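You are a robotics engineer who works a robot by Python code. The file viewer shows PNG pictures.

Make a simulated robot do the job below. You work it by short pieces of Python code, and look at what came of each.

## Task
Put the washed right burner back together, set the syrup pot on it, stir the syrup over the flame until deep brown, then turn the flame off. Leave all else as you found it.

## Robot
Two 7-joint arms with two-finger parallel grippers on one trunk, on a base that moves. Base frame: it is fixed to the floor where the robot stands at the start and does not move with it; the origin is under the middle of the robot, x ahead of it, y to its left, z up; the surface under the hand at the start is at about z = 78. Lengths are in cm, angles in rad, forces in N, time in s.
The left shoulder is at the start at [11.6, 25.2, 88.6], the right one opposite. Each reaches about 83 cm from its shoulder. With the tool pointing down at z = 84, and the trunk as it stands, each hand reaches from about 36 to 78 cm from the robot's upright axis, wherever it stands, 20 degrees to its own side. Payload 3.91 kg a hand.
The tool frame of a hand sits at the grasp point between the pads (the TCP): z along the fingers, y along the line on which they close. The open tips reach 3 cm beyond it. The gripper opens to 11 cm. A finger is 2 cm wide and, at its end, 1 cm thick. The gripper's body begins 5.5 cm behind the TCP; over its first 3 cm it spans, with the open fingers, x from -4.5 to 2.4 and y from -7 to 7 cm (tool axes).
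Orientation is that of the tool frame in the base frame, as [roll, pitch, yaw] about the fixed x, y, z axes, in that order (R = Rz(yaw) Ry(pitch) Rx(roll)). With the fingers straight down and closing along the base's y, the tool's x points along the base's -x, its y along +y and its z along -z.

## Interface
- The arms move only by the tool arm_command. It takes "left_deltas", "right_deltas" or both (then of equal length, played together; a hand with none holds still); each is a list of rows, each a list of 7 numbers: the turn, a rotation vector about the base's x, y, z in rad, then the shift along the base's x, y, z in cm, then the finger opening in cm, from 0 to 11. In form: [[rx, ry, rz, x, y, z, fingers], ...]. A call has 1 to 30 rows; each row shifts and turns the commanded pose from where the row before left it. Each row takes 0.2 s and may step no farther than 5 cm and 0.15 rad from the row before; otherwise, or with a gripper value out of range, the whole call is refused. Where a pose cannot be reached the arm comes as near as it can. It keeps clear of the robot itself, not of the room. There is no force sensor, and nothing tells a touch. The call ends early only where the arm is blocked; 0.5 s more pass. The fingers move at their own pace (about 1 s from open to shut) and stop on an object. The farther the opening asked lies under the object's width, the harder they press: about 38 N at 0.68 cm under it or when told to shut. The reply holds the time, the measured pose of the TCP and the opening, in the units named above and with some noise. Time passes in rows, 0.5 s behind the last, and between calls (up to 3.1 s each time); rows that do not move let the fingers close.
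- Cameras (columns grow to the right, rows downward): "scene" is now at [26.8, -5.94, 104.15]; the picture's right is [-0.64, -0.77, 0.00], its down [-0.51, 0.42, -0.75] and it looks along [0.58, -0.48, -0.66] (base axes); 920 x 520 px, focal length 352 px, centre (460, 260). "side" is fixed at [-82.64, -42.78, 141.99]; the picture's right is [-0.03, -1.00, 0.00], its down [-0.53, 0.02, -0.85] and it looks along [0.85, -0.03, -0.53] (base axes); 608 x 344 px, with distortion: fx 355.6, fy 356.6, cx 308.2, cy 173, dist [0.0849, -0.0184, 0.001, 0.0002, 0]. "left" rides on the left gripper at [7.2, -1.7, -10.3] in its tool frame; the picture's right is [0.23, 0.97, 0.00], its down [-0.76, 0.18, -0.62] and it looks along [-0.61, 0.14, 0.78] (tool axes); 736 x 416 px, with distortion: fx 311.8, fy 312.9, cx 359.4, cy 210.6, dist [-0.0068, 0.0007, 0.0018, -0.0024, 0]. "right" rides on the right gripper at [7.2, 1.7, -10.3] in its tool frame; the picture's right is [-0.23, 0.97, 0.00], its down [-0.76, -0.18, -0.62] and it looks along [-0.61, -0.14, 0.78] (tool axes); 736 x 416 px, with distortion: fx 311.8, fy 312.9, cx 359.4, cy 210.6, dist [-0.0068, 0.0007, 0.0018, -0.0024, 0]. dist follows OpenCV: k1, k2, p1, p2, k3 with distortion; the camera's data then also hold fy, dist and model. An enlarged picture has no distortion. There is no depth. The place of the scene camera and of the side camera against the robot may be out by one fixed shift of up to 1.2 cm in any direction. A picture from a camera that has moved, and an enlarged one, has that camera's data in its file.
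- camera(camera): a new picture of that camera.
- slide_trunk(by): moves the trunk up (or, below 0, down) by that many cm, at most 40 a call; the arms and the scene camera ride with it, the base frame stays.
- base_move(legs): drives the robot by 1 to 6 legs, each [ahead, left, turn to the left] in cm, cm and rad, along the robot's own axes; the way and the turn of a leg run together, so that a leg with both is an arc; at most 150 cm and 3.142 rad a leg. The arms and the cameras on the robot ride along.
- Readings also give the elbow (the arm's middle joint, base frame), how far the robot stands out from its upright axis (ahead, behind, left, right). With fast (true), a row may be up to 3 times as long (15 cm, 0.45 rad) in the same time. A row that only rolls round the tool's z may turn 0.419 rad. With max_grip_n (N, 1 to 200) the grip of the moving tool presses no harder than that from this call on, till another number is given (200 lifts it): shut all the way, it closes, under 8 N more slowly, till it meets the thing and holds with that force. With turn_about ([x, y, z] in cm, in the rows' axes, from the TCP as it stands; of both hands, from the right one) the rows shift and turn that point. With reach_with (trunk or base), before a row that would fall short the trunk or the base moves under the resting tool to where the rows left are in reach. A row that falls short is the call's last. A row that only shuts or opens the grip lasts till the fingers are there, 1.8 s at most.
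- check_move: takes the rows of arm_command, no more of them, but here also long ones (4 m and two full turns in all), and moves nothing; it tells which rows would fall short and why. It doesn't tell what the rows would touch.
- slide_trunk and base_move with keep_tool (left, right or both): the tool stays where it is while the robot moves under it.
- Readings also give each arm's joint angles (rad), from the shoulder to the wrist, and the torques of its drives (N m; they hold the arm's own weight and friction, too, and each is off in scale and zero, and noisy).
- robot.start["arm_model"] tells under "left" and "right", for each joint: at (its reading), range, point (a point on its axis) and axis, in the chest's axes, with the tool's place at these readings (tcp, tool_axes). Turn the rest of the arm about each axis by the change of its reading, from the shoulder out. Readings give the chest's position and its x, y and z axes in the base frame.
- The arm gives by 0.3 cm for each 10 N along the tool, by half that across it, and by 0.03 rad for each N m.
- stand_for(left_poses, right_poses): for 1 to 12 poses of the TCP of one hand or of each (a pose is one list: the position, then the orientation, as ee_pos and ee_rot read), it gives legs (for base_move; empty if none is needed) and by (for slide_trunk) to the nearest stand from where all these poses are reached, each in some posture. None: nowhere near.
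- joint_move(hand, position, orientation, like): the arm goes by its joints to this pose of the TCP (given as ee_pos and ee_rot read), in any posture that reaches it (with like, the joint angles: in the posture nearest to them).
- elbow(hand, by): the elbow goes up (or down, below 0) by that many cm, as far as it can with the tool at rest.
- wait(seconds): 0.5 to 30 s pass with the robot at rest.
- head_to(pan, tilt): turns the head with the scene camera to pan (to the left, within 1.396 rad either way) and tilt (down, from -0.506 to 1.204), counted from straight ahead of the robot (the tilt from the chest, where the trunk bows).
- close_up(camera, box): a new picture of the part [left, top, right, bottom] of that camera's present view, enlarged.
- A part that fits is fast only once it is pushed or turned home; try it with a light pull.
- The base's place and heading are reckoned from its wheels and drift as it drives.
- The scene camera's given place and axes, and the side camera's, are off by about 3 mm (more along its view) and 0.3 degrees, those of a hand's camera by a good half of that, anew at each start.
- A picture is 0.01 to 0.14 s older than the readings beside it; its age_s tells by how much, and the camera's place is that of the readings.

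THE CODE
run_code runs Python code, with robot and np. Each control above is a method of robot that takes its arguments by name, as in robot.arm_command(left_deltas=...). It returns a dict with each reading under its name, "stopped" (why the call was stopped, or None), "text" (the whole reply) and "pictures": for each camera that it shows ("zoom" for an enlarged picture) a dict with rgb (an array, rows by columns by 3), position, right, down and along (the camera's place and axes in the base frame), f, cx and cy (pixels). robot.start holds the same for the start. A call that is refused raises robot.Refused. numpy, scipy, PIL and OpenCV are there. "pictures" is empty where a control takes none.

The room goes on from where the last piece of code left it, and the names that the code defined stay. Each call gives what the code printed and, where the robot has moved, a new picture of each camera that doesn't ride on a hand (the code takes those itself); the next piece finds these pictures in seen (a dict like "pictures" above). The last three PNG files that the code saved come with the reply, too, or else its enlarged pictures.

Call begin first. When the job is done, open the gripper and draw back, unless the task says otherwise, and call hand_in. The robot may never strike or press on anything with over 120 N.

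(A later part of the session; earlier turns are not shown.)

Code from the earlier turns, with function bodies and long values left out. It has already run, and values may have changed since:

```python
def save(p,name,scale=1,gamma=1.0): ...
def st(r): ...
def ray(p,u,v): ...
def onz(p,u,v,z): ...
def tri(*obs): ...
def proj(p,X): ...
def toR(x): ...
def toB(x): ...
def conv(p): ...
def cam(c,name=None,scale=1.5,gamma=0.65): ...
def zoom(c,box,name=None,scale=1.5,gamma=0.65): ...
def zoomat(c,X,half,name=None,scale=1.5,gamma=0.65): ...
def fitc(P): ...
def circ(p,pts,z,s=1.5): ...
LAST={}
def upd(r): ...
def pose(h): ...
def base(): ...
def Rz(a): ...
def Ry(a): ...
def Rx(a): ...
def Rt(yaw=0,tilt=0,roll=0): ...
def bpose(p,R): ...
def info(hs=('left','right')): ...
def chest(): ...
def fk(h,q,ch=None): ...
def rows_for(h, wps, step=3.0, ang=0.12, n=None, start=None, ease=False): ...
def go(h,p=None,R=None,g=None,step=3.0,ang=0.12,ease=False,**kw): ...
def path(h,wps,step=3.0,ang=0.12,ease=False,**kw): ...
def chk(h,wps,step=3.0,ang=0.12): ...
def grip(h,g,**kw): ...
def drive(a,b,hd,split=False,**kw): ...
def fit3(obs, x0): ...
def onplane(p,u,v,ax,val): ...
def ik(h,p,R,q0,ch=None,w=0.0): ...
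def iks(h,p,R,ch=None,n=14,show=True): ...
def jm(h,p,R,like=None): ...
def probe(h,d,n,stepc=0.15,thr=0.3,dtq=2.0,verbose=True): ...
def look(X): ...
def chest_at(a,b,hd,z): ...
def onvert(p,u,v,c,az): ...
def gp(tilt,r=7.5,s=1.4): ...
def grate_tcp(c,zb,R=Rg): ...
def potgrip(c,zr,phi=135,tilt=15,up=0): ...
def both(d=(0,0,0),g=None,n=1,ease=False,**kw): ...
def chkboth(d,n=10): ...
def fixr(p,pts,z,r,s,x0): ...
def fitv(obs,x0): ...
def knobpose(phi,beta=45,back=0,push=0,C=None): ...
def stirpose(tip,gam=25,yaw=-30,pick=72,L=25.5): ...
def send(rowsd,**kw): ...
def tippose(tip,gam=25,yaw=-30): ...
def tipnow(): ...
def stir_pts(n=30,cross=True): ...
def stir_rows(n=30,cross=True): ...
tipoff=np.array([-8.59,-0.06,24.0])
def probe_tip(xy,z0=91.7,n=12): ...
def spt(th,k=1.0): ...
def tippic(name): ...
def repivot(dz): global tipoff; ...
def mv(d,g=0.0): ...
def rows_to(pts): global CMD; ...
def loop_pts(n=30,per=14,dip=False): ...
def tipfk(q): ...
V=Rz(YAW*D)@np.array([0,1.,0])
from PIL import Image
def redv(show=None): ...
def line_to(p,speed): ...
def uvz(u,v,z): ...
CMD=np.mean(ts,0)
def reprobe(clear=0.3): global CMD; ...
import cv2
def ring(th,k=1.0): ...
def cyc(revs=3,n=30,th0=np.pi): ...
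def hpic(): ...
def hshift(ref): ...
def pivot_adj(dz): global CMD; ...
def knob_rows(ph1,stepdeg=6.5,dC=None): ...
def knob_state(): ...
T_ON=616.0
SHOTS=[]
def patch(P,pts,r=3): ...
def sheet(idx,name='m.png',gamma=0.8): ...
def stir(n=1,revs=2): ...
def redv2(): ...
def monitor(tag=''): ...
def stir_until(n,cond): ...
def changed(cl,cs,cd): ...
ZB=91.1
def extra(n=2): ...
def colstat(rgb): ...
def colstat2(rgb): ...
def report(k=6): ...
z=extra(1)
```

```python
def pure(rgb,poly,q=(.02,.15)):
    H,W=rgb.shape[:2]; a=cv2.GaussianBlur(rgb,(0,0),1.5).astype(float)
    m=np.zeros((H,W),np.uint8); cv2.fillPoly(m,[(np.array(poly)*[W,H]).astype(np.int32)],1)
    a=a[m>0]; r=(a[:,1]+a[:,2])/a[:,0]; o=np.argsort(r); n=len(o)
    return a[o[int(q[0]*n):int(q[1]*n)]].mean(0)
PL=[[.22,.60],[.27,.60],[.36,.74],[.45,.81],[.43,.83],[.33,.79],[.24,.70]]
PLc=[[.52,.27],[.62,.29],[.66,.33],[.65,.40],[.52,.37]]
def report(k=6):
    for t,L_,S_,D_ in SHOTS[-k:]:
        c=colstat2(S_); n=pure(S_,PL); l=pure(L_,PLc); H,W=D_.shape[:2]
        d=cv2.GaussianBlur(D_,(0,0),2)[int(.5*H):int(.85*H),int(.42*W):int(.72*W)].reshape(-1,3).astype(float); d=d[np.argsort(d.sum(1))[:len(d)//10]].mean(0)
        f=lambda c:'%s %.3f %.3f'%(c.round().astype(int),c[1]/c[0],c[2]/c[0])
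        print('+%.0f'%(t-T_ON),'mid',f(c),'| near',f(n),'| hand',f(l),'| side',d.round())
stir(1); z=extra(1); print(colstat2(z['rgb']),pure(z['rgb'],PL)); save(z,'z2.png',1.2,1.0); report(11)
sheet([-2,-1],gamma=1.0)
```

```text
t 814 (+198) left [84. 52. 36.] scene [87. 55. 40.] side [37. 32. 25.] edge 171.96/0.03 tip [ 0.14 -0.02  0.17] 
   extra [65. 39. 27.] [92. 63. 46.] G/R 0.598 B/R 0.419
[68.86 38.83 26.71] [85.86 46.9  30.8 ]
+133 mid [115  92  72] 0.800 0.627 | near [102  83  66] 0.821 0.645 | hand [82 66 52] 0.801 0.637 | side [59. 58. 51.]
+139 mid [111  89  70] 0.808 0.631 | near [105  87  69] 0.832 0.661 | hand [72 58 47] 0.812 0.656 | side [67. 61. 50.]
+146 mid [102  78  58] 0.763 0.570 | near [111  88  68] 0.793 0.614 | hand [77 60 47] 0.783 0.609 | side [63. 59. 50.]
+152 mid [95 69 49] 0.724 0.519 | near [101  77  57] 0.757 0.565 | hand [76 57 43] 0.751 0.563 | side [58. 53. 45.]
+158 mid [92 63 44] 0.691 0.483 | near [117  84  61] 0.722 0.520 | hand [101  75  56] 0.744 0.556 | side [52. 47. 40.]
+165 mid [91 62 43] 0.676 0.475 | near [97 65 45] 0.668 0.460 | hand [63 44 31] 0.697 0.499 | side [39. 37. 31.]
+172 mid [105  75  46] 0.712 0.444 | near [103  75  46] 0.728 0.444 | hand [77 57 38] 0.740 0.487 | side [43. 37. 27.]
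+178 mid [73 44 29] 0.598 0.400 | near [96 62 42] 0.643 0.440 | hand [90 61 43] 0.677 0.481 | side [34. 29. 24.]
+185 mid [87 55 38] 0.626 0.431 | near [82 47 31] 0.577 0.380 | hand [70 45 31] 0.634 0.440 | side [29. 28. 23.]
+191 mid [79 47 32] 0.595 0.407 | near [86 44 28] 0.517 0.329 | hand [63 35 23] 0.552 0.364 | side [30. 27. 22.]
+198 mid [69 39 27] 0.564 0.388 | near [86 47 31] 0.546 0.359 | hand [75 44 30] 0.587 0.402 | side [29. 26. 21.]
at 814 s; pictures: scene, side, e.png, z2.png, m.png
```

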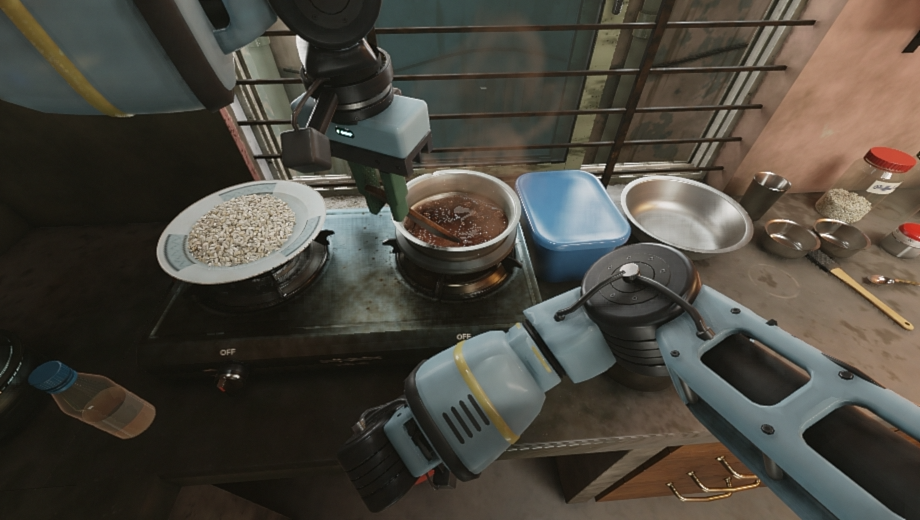

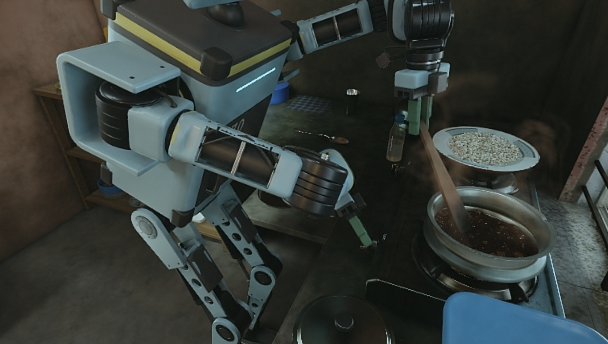

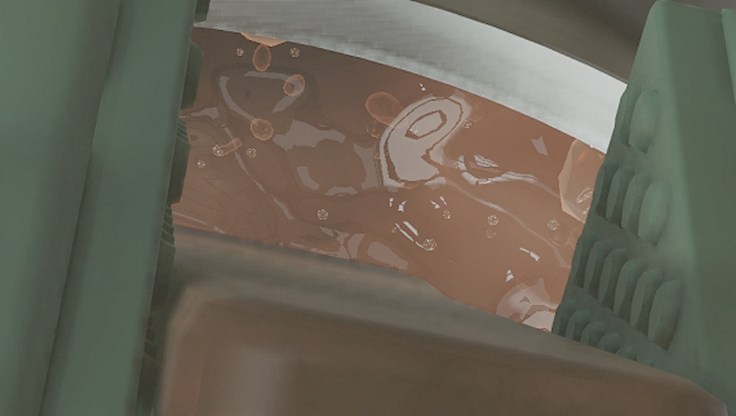

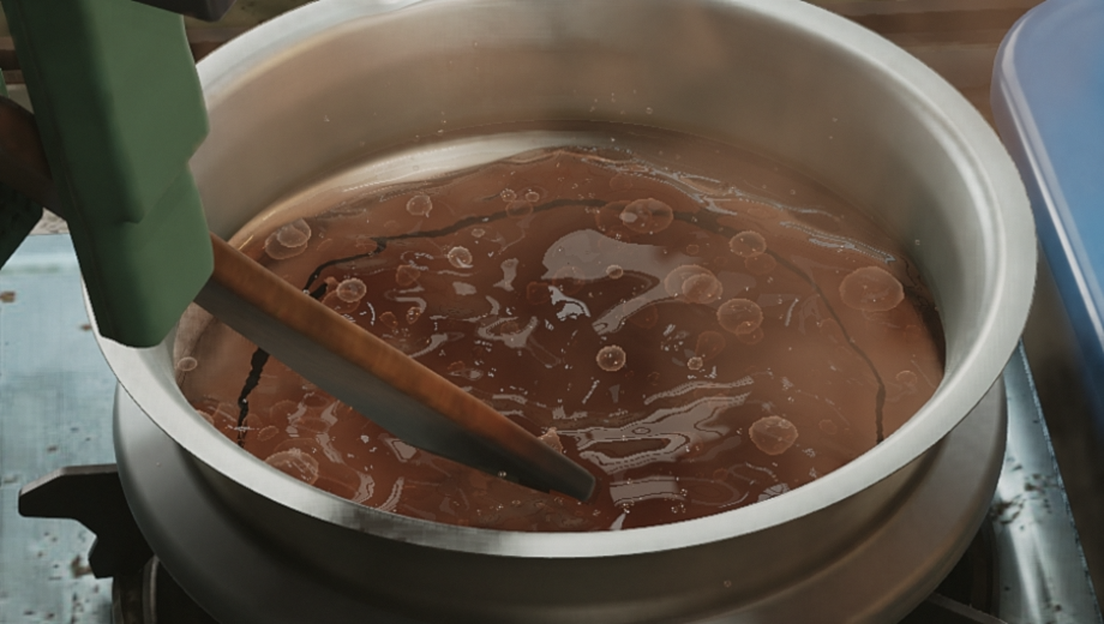

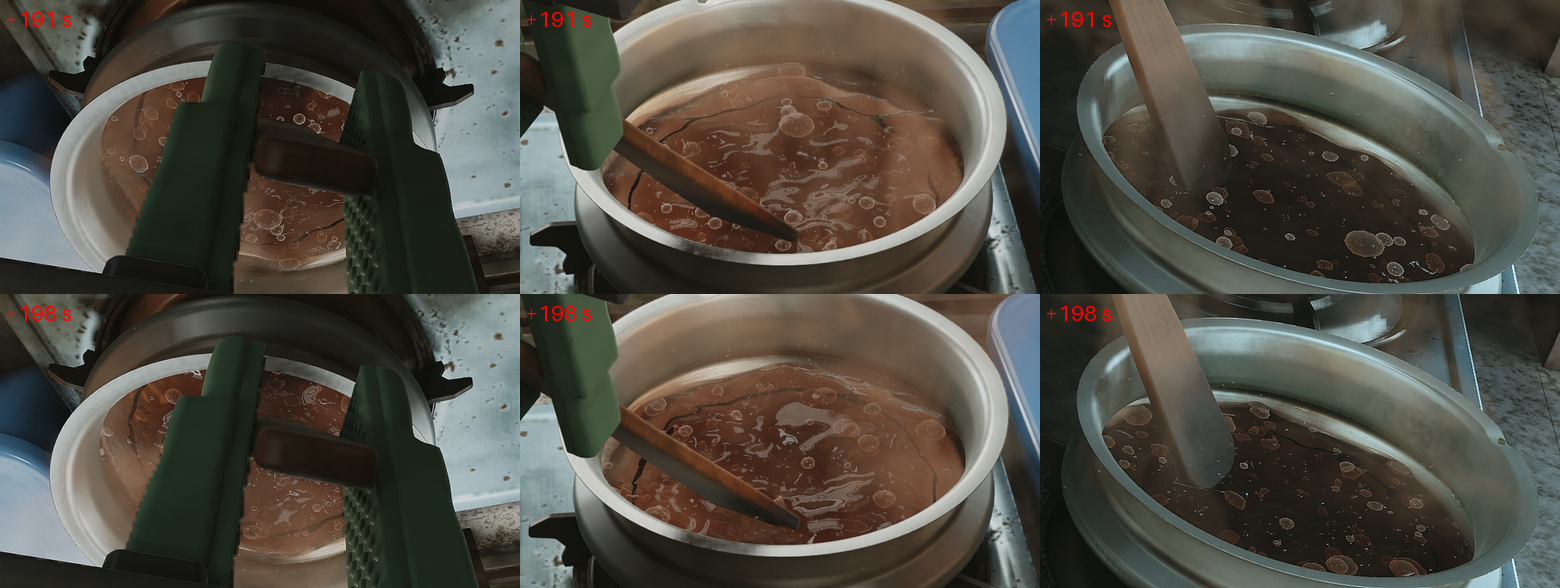

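```python
def half(n=2):
    for i in range(n):
        r=send({'left':rows_to(cyc(1,n=16))}); monitor()
pivot_adj(0.08)
half(2); z=extra(1); print(colstat2(z['rgb']),pure(z['rgb'],PL)); save(z,'z2.png',1.2,1.0); report(6)
sheet([-2,-1],gamma=1.0)
```

```text
pivot 0.298864244291564 [-12.66  -0.06  22.12]
t 817 (+201) left [100.  68.  48.] scene [84. 52. 36.] side [50. 40. 32.] edge 171.96/0.03 tip [ 0.21 -0.07  0.11] 
t 821 (+205) left [76. 44. 30.] scene [68. 38. 26.] side [64. 54. 42.] edge 152.07/0.03 tip [0.14 0.06 0.14] 
   extra [60. 32. 22.] [75. 48. 35.] G/R 0.531 B/R 0.364
[62.18 31.85 21.67] [84.41 51.39 36.22]
+178 mid [73 44 29] 0.598 0.400 | near [96 62 42] 0.643 0.440 | hand [90 61 43] 0.677 0.481 | side [34. 29. 24.]
+185 mid [87 55 38] 0.626 0.431 | near [82 47 31] 0.577 0.380 | hand [70 45 31] 0.634 0.440 | side [29. 28. 23.]
+191 mid [79 47 32] 0.595 0.407 | near [86 44 28] 0.517 0.329 | hand [63 35 23] 0.552 0.364 | side [30. 27. 22.]
+198 mid [69 39 27] 0.564 0.388 | near [86 47 31] 0.546 0.359 | hand [75 44 30] 0.587 0.402 | side [29. 26. 21.]
+201 mid [75 43 30] 0.576 0.393 | near [86 48 32] 0.561 0.379 | hand [82 49 34] 0.596 0.410 | side [31. 27. 22.]
+205 mid [65 34 23] 0.522 0.354 | near [85 52 36] 0.608 0.424 | hand [102  71  53] 0.696 0.518 | side [38. 32. 26.]
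at 821 s; pictures: scene, side, e.png, z2.png, m.png
```

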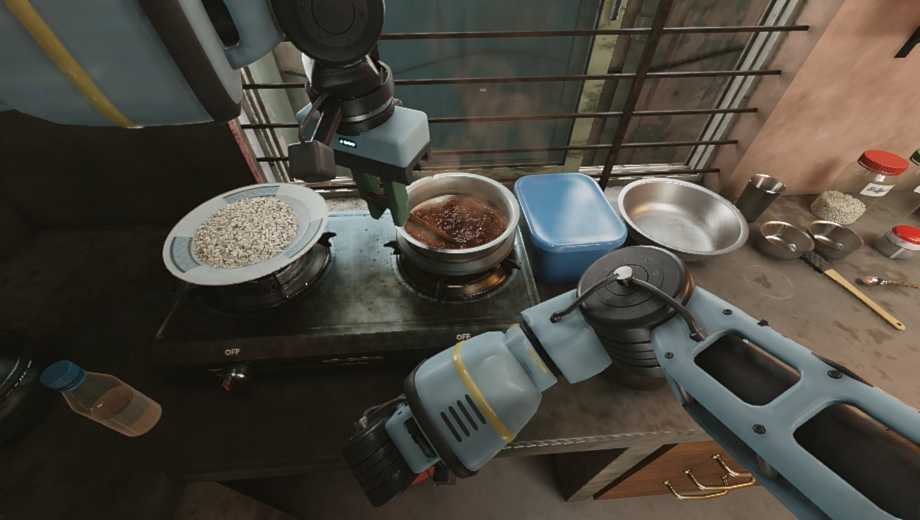

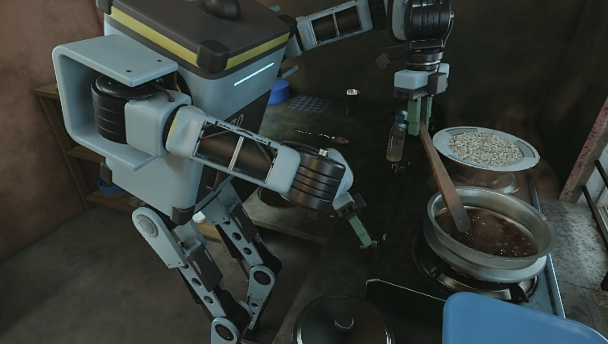

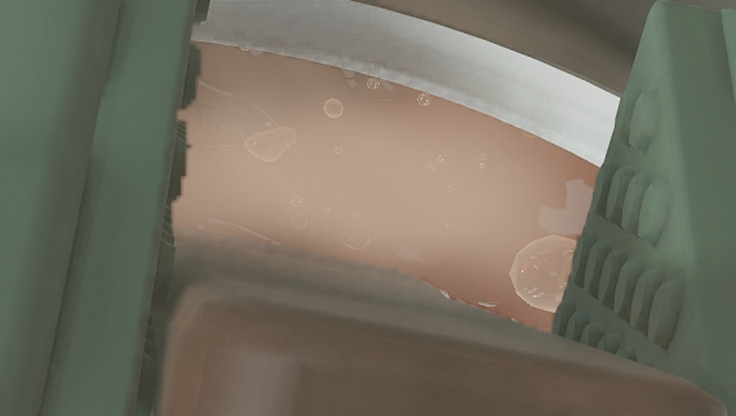

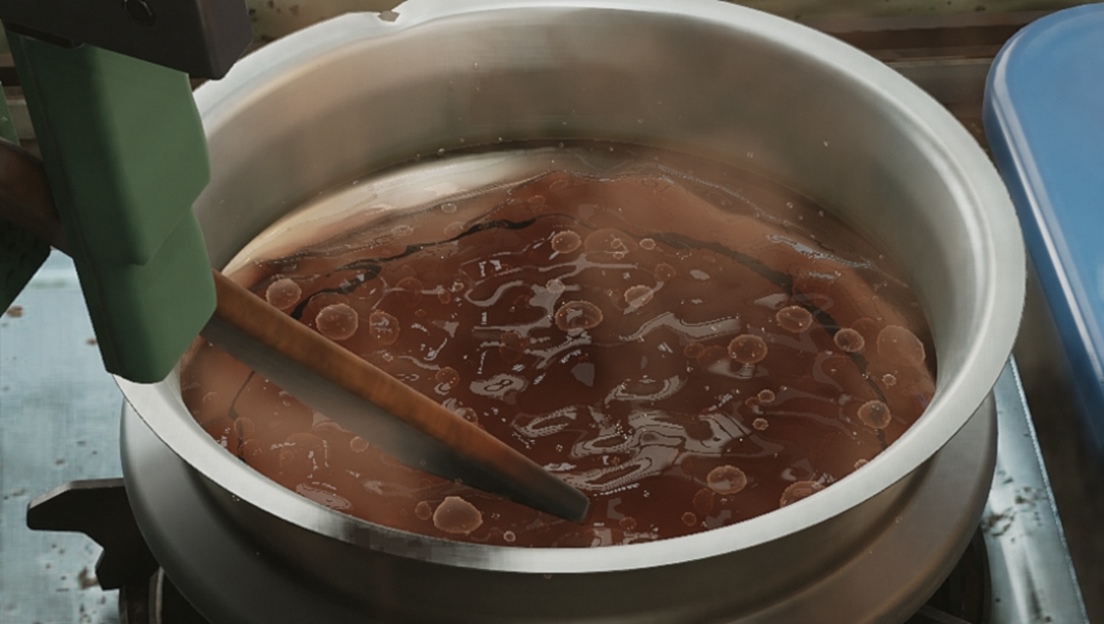

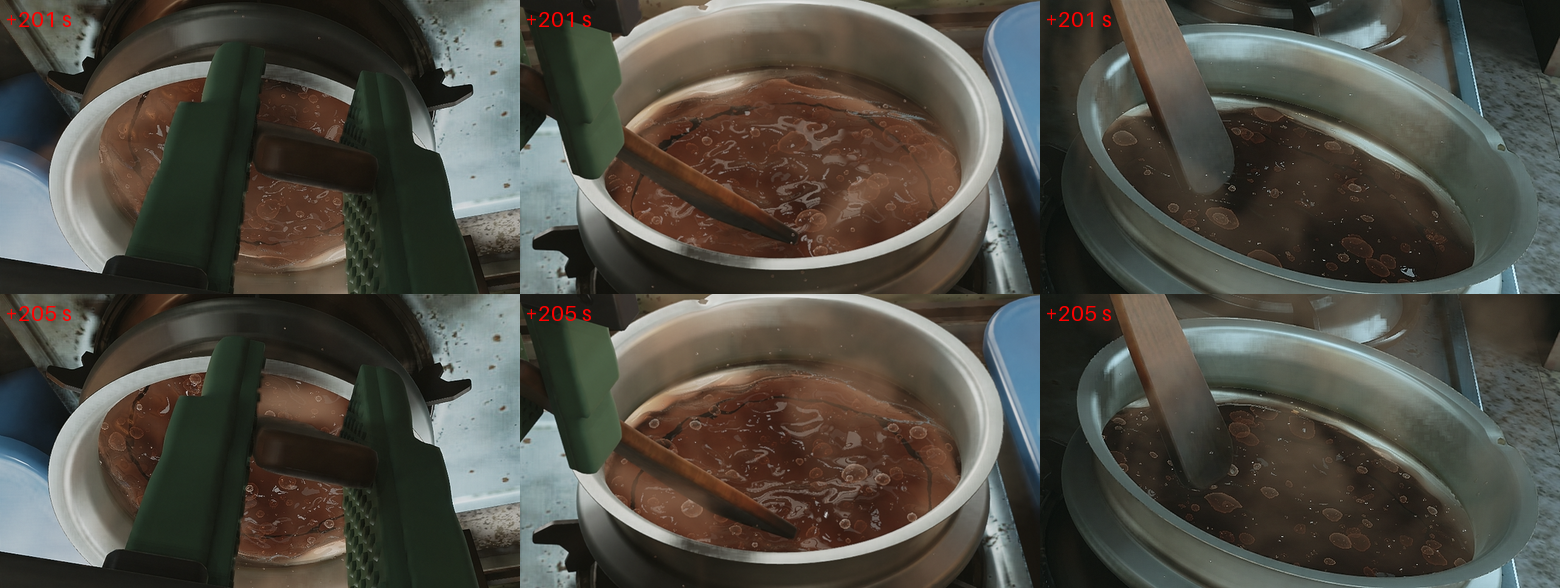

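```python
half(1)
r=send({'left':rows_to(cyc(1,n=16)),'right':knob_rows(-46.5)}); print(knob_state()); T_OFF=LAST['t']
monitor('off')
K1=zoom('right',[260,80,480,204],'k1.png',1.2,0.55)
half(2); report(5)
sheet([-4,-3,-2,-1],gamma=1.0)
Rr=cam('right','r0.png',1.6,0.6)
```

```text
t 824 (+208) left [67. 39. 25.] scene [78. 48. 34.] side [44. 36. 29.] edge 151.96/0.02 tip [ 0.13 -0.12  0.14] 
(np.float64(-45.4), array([-0.08, -0.01,  0.08]), array([12.3,  2.8,  5.9,  2.1, -0.2, -0.4,  0.3]))
t 828 (+212) left [99. 81. 55.] scene [122. 102.  76.] side [60. 53. 40.] edge 151.52/0.02 tip [ 0.19 -0.14  0.15] off
t 832 (+216) left [101.  83.  57.] scene [125. 105.  78.] side [78. 72. 56.] edge 150.98/0.02 tip [ 0.15 -0.01  0.17] 
t 836 (+220) left [101.  83.  58.] scene [129. 108.  82.] side [80. 70. 54.] edge 179.57/0.01 tip [ 0.1  -0.03  0.21] 
+205 mid [65 34 23] 0.522 0.354 | near [85 52 36] 0.608 0.424 | hand [102  71  53] 0.696 0.518 | side [38. 32. 26.]
+208 mid [66 34 23] 0.520 0.356 | near [69 39 27] 0.564 0.393 | hand [85 58 43] 0.682 0.499 | side [33. 28. 23.]
+212 mid [103  79  48] 0.766 0.469 | near [105  81  51] 0.771 0.489 | hand [93 72 52] 0.778 0.564 | side [46. 42. 32.]
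+216 mid [103  80  50] 0.772 0.484 | near [103  80  52] 0.776 0.503 | hand [87 68 48] 0.784 0.551 | side [51. 48. 40.]
+220 mid [108  83  54] 0.769 0.501 | near [101  79  50] 0.777 0.494 | hand [79 62 42] 0.790 0.532 | side [65. 57. 43.]
at 836 s; pictures: scene, side, e.png, m.png, r0.png
```

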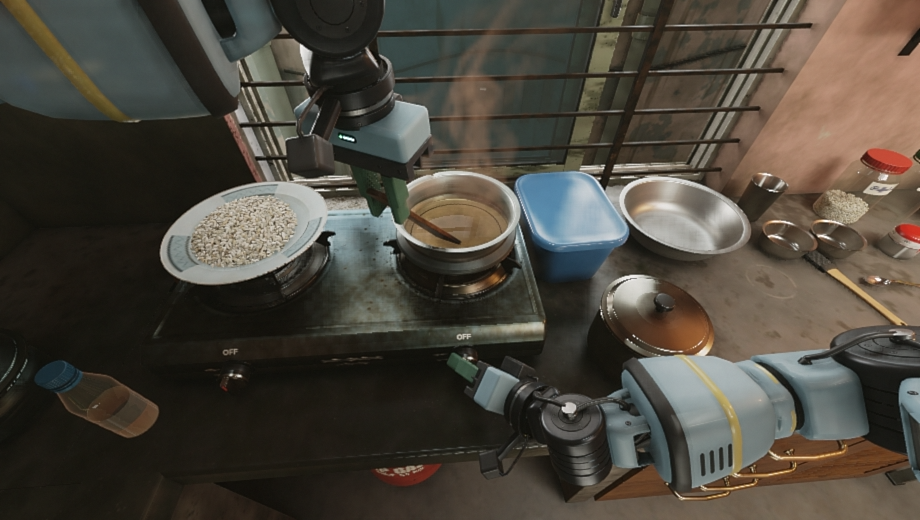

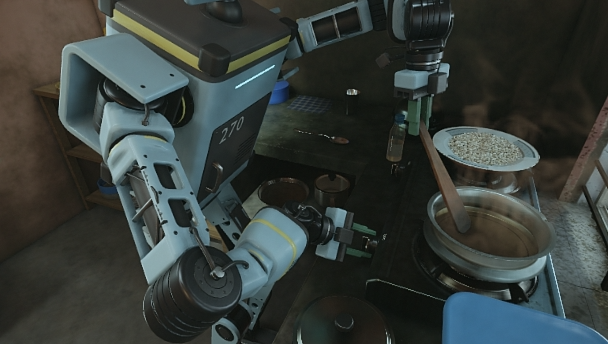

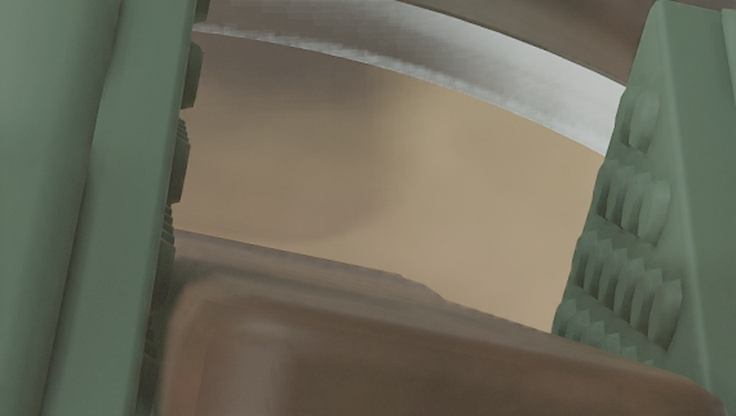

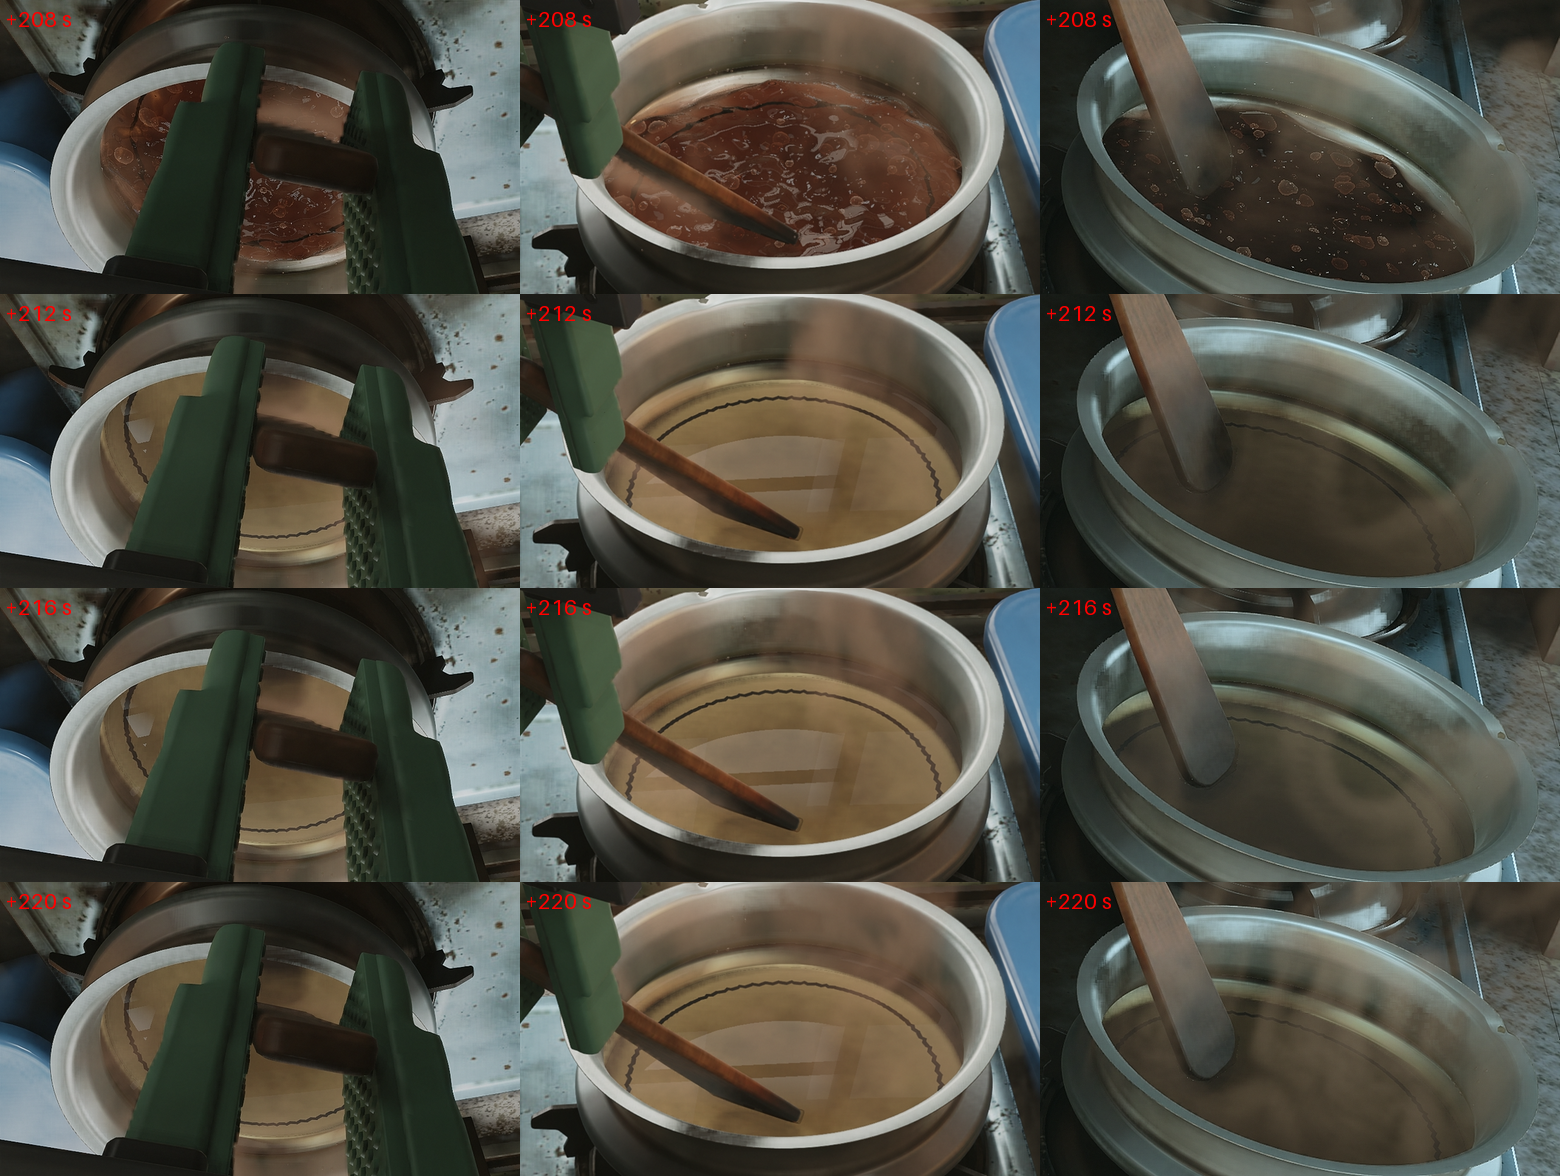

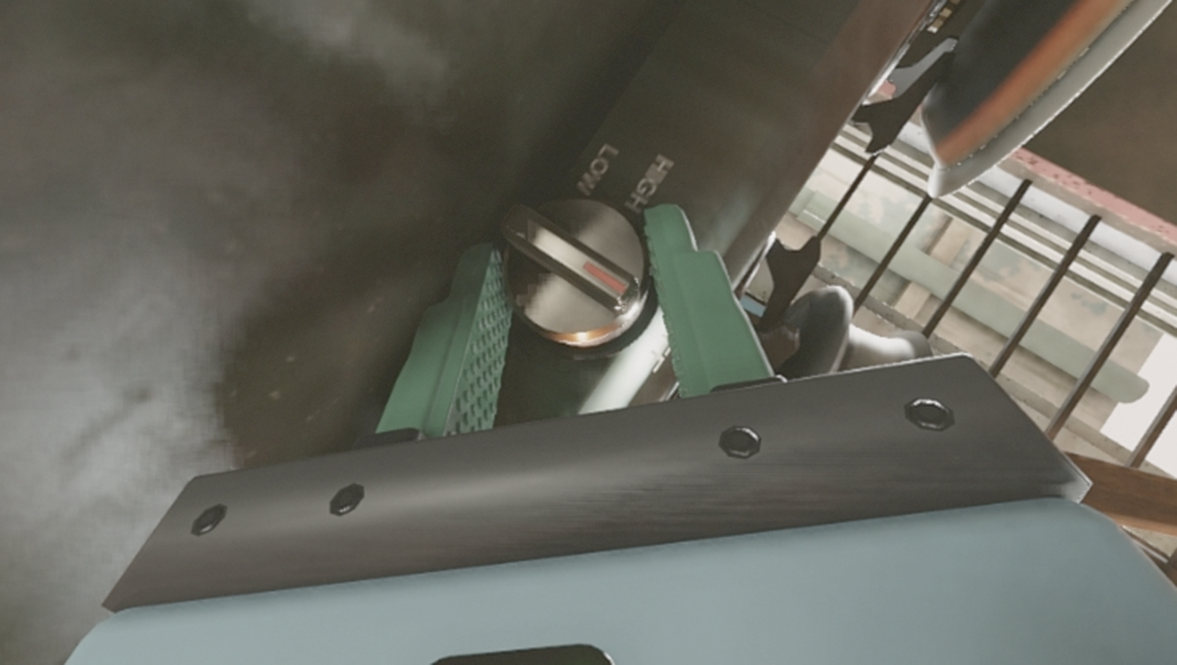

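```python
A0=zoom('scene',[380,175,530,260],'a0.png',1.3,1.0)
line_to(uvz(0.5,0,CMD[2]),4)
zold=CMD[2]
p,lag=probe('left',[0,0,-1],12,stepc=0.1,thr=0.3,dtq=1.2,verbose=False)
ts=[]
for i in range(2): upd(robot.wait(seconds=0.5)); ts.append(tipnow())
print('contact',np.mean(ts,0),'ring heights',ZB+0.16,ZB+0.48)
repivot(91.08-np.mean(ts,0)[2])
A1=zoomat('scene',np.r_[tipnow()[:2],91.5]+np.array([-0.7,0,0]),26,'a1.png',1.0,0.7)
send({'left':[mv([0,0,0.15]),mv([0,0,0.15])]})
ts=[]
for i in range(2): upd(robot.wait(seconds=0.5)); ts.append(tipnow())
CMD=np.mean(ts,0); print('CMD',CMD)
zc=CMD[2]
for v in (2.5,-2.5,2.5):
    line_to(uvz(0.5,v,zc),12); monitor()
report(4); sheet([-3,-2,-1],gamma=1.0)
```

```text
contact [85.75  5.59 90.87] ring heights 91.25999999999999 91.58
pivot 0.7853487921134358 [-12.97  -0.06  21.95]
CMD [85.9   5.3  91.12]
t 846 (+230) left [123.  96.  71.] scene [126.  96.  67.] side [67. 61. 49.] edge 179.46/0.01 tip [-0.06  0.13  0.02] 
t 847 (+231) left [105.  97.  78.] scene [102.  74.  50.] side [82. 72. 55.] edge 179.24/0.01 tip [-0.02  0.05 -0.02] 
t 849 (+233) left [96. 77. 52.] scene [121. 100.  75.] side [82. 77. 64.] edge 179.13/0.01 tip [ 0.06  0.25 -0.02] 
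+220 mid [108  83  54] 0.769 0.501 | near [101  79  50] 0.777 0.494 | hand [79 62 42] 0.790 0.532 | side [65. 57. 43.]
+230 mid [102  72  48] 0.713 0.474 | near [97 75 51] 0.769 0.523 | hand [78 58 42] 0.749 0.540 | side [49. 42. 32.]
+231 mid [92 57 35] 0.616 0.384 | near [121  95  61] 0.782 0.504 | hand [95 74 50] 0.778 0.524 | side [59. 53. 40.]
+233 mid [97 73 46] 0.750 0.478 | near [109  88  61] 0.808 0.559 | hand [76 59 42] 0.782 0.560 | side [59. 54. 45.]
at 849 s; pictures: scene, side, a1.png, e.png, m.png
```

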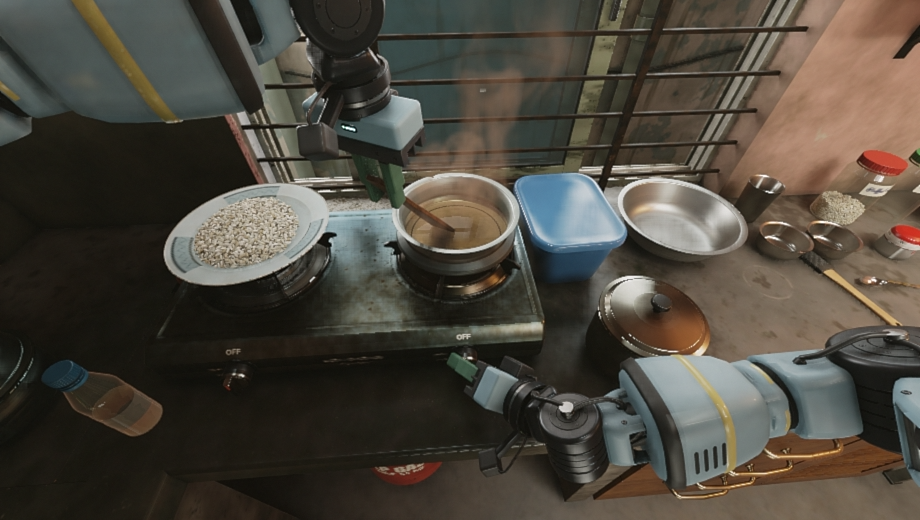

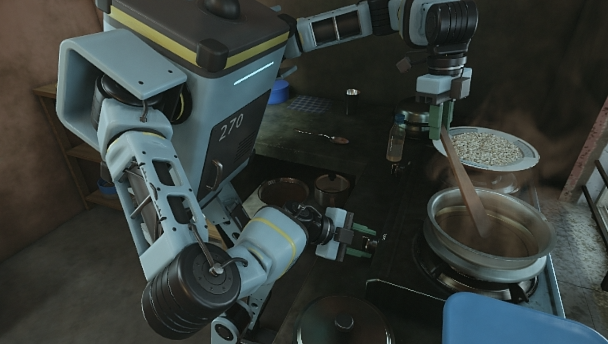

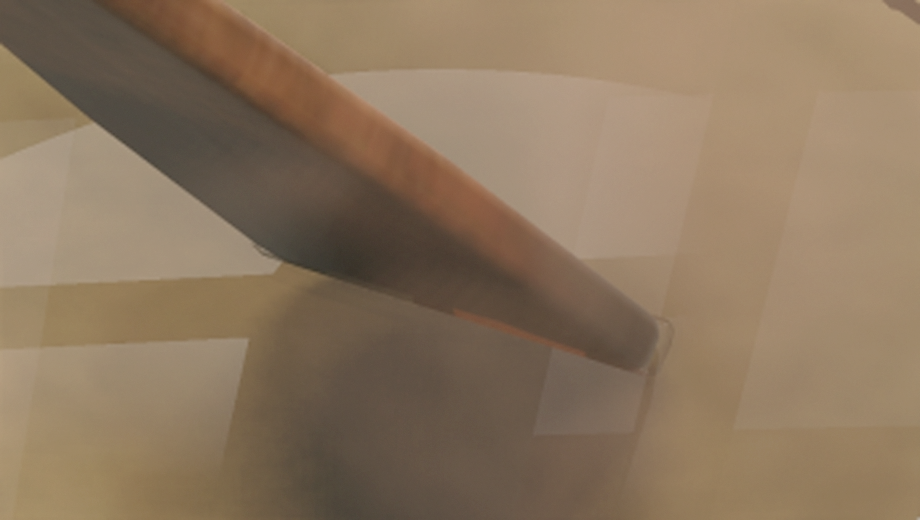

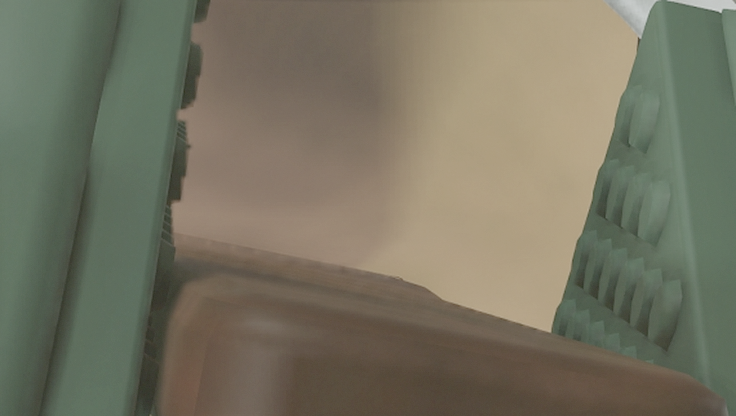

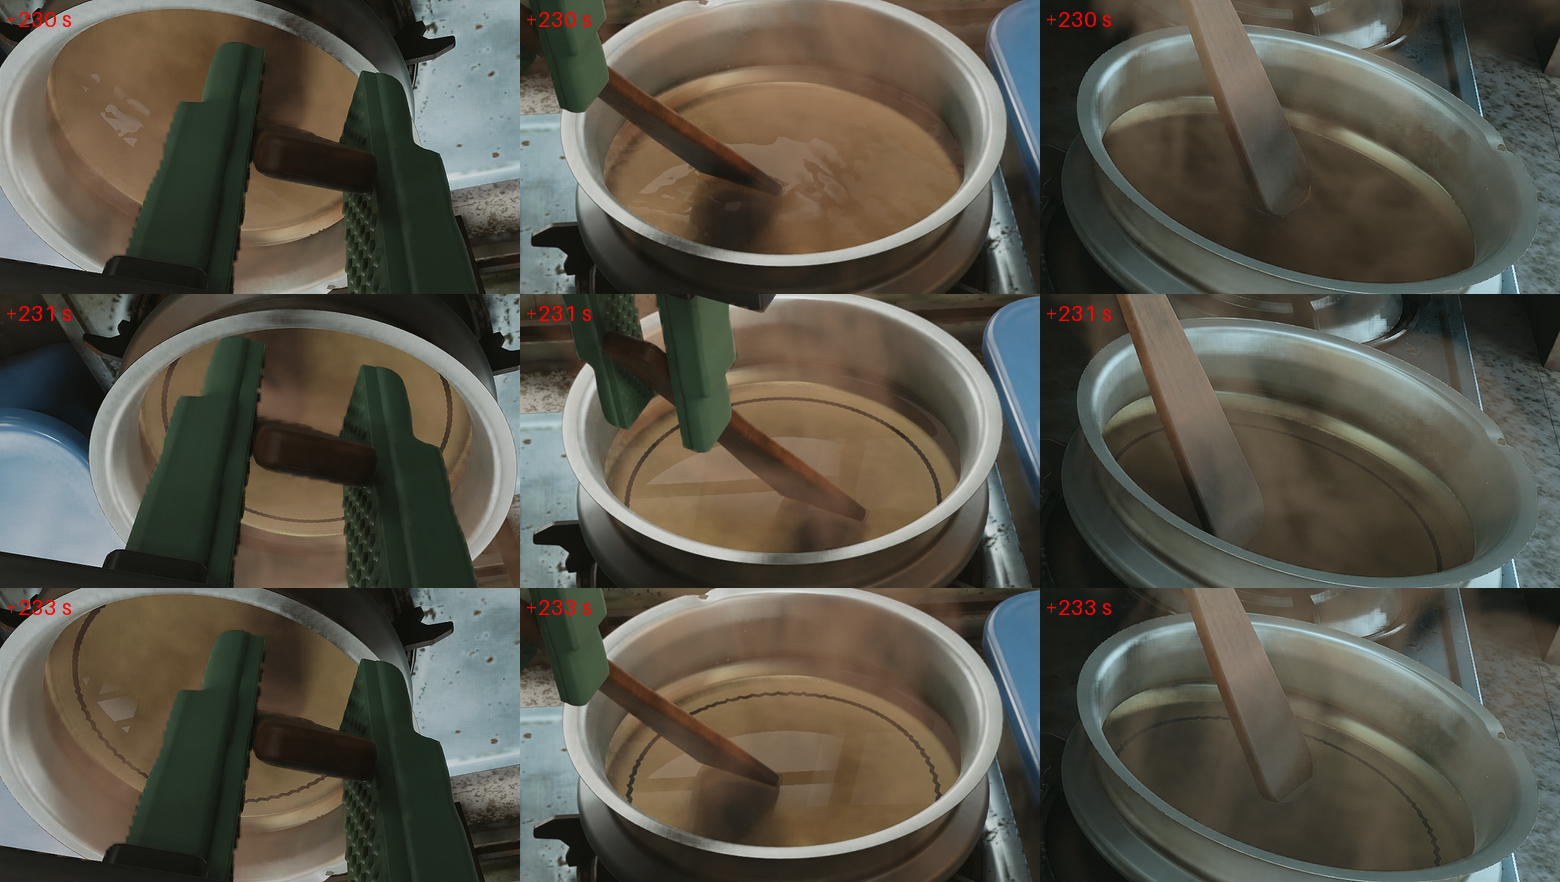

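```python
from scipy.spatial.transform import Rotation as Rot
R00=Rt(-30,7.5); RC=[R00.copy()]
def rows_to2(ps):
    global CMD
    wps=[(t-R@tipoff,R) for t,R in ps]
    rows,_=rows_for('left',wps,n=1,start=(CMD-RC[0]@tipoff,RC[0]))
    CMD=np.array(ps[-1][0],float); RC[0]=ps[-1][1]; return rows
KP=0.02; Z0=91.30; ZA=0.08; UA=3.8; VA=3.2
def tiltR(u): return Rot.from_rotvec(-V*KP*(u-0.8)).as_matrix()@R00
def ring2(th):
    u=0.8+UA*np.cos(th); return uvz(u,VA*np.sin(th),Z0-ZA*np.sin(th+0.25)),tiltR(u)
def cyc2(revs=2,n=30,th0=np.pi):
    w=np.ones(n); w[0]=w[-1]=0.4; w[1]=w[-2]=0.8
    return [ring2(t) for t in th0+np.cumsum(w)/w.sum()*2*np.pi*revs]
def line2(p,R,speed=4):
    p=np.array(p,float); a=CMD.copy(); n=max(1,int(np.ceil(np.linalg.norm(p-a)/(speed*0.2))))
    rv=Rot.from_matrix(R@RC[0].T).as_rotvec(); Ra=RC[0]
    return send({'left':rows_to2([(a+(p-a)*(i+1)/n,Rot.from_rotvec(rv*(i+1)/n).as_matrix()@Ra) for i in range(n)])})
def probe_centre():
    global CMD
    line2(uvz(0.8,0,91.4),R00)
    p,lag=probe('left',[0,0,-1],12,stepc=0.1,thr=0.3,dtq=1.2,verbose=False)
    ts=[]
    for i in range(2): upd(robot.wait(seconds=0.5)); ts.append(tipnow())
    zc=np.mean(ts,0)[2]; print('contact',round(zc,2)); repivot(91.08-zc)
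    send({'left':[mv([0,0,0.2]),mv([0,0,0.2])]})
    ts=[]
    for i in range(3): upd(robot.wait(seconds=0.5)); ts.append(tipnow())
    CMD=np.mean(ts,0)+np.array([0,0,0.05]); print('CMD',CMD)
line2(np.r_[CMD[:2],91.4],R00)
line2(*ring2(np.pi))
for i in range(3):
    send({'left':rows_to2(cyc2())}); monitor(); print('  chest',np.round(chest()[0],2),np.round(np.degrees(np.arcsin(-chest()[1][2,0])),2))
report(3); sheet([-3,-2,-1],gamma=1.0)
probe_centre()
```

```text
t 858 (+242) left [99. 82. 56.] scene [126. 104.  78.] side [69. 61. 46.] edge 150.00/0.02 tip [-0.09 -0.01  0.02] 
  chest [ 21.95  10.06 119.37] 21.44
t 865 (+249) left [107.  87.  59.] scene [126. 104.  78.] side [74. 68. 54.] edge 148.80/0.02 tip [-0.01  0.03  0.02] 
  chest [ 21.92  10.05 119.44] 21.34
t 871 (+255) left [120. 100.  70.] scene [126. 104.  77.] side [62. 56. 42.] edge 149.89/0.02 tip [-0.14  0.02 -0.02] 
  chest [ 21.94  10.06 119.41] 21.39
+242 mid [105  80  51] 0.765 0.484 | near [100  77  50] 0.770 0.497 | hand [77 59 44] 0.773 0.568 | side [52. 47. 36.]
+249 mid [103  79  49] 0.763 0.481 | near [108  83  55] 0.767 0.513 | hand [93 71 54] 0.760 0.584 | side [52. 49. 40.]
+255 mid [109  83  54] 0.768 0.501 | near [102  79  51] 0.772 0.502 | hand [86 66 50] 0.764 0.578 | side [47. 42. 32.]
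contact 90.53
pivot 2.019228705210947 [-13.73  -0.06  21.48]
CMD [86.42  5.3  91.35]
at 880 s; pictures: scene, side, e.png, m.png
```

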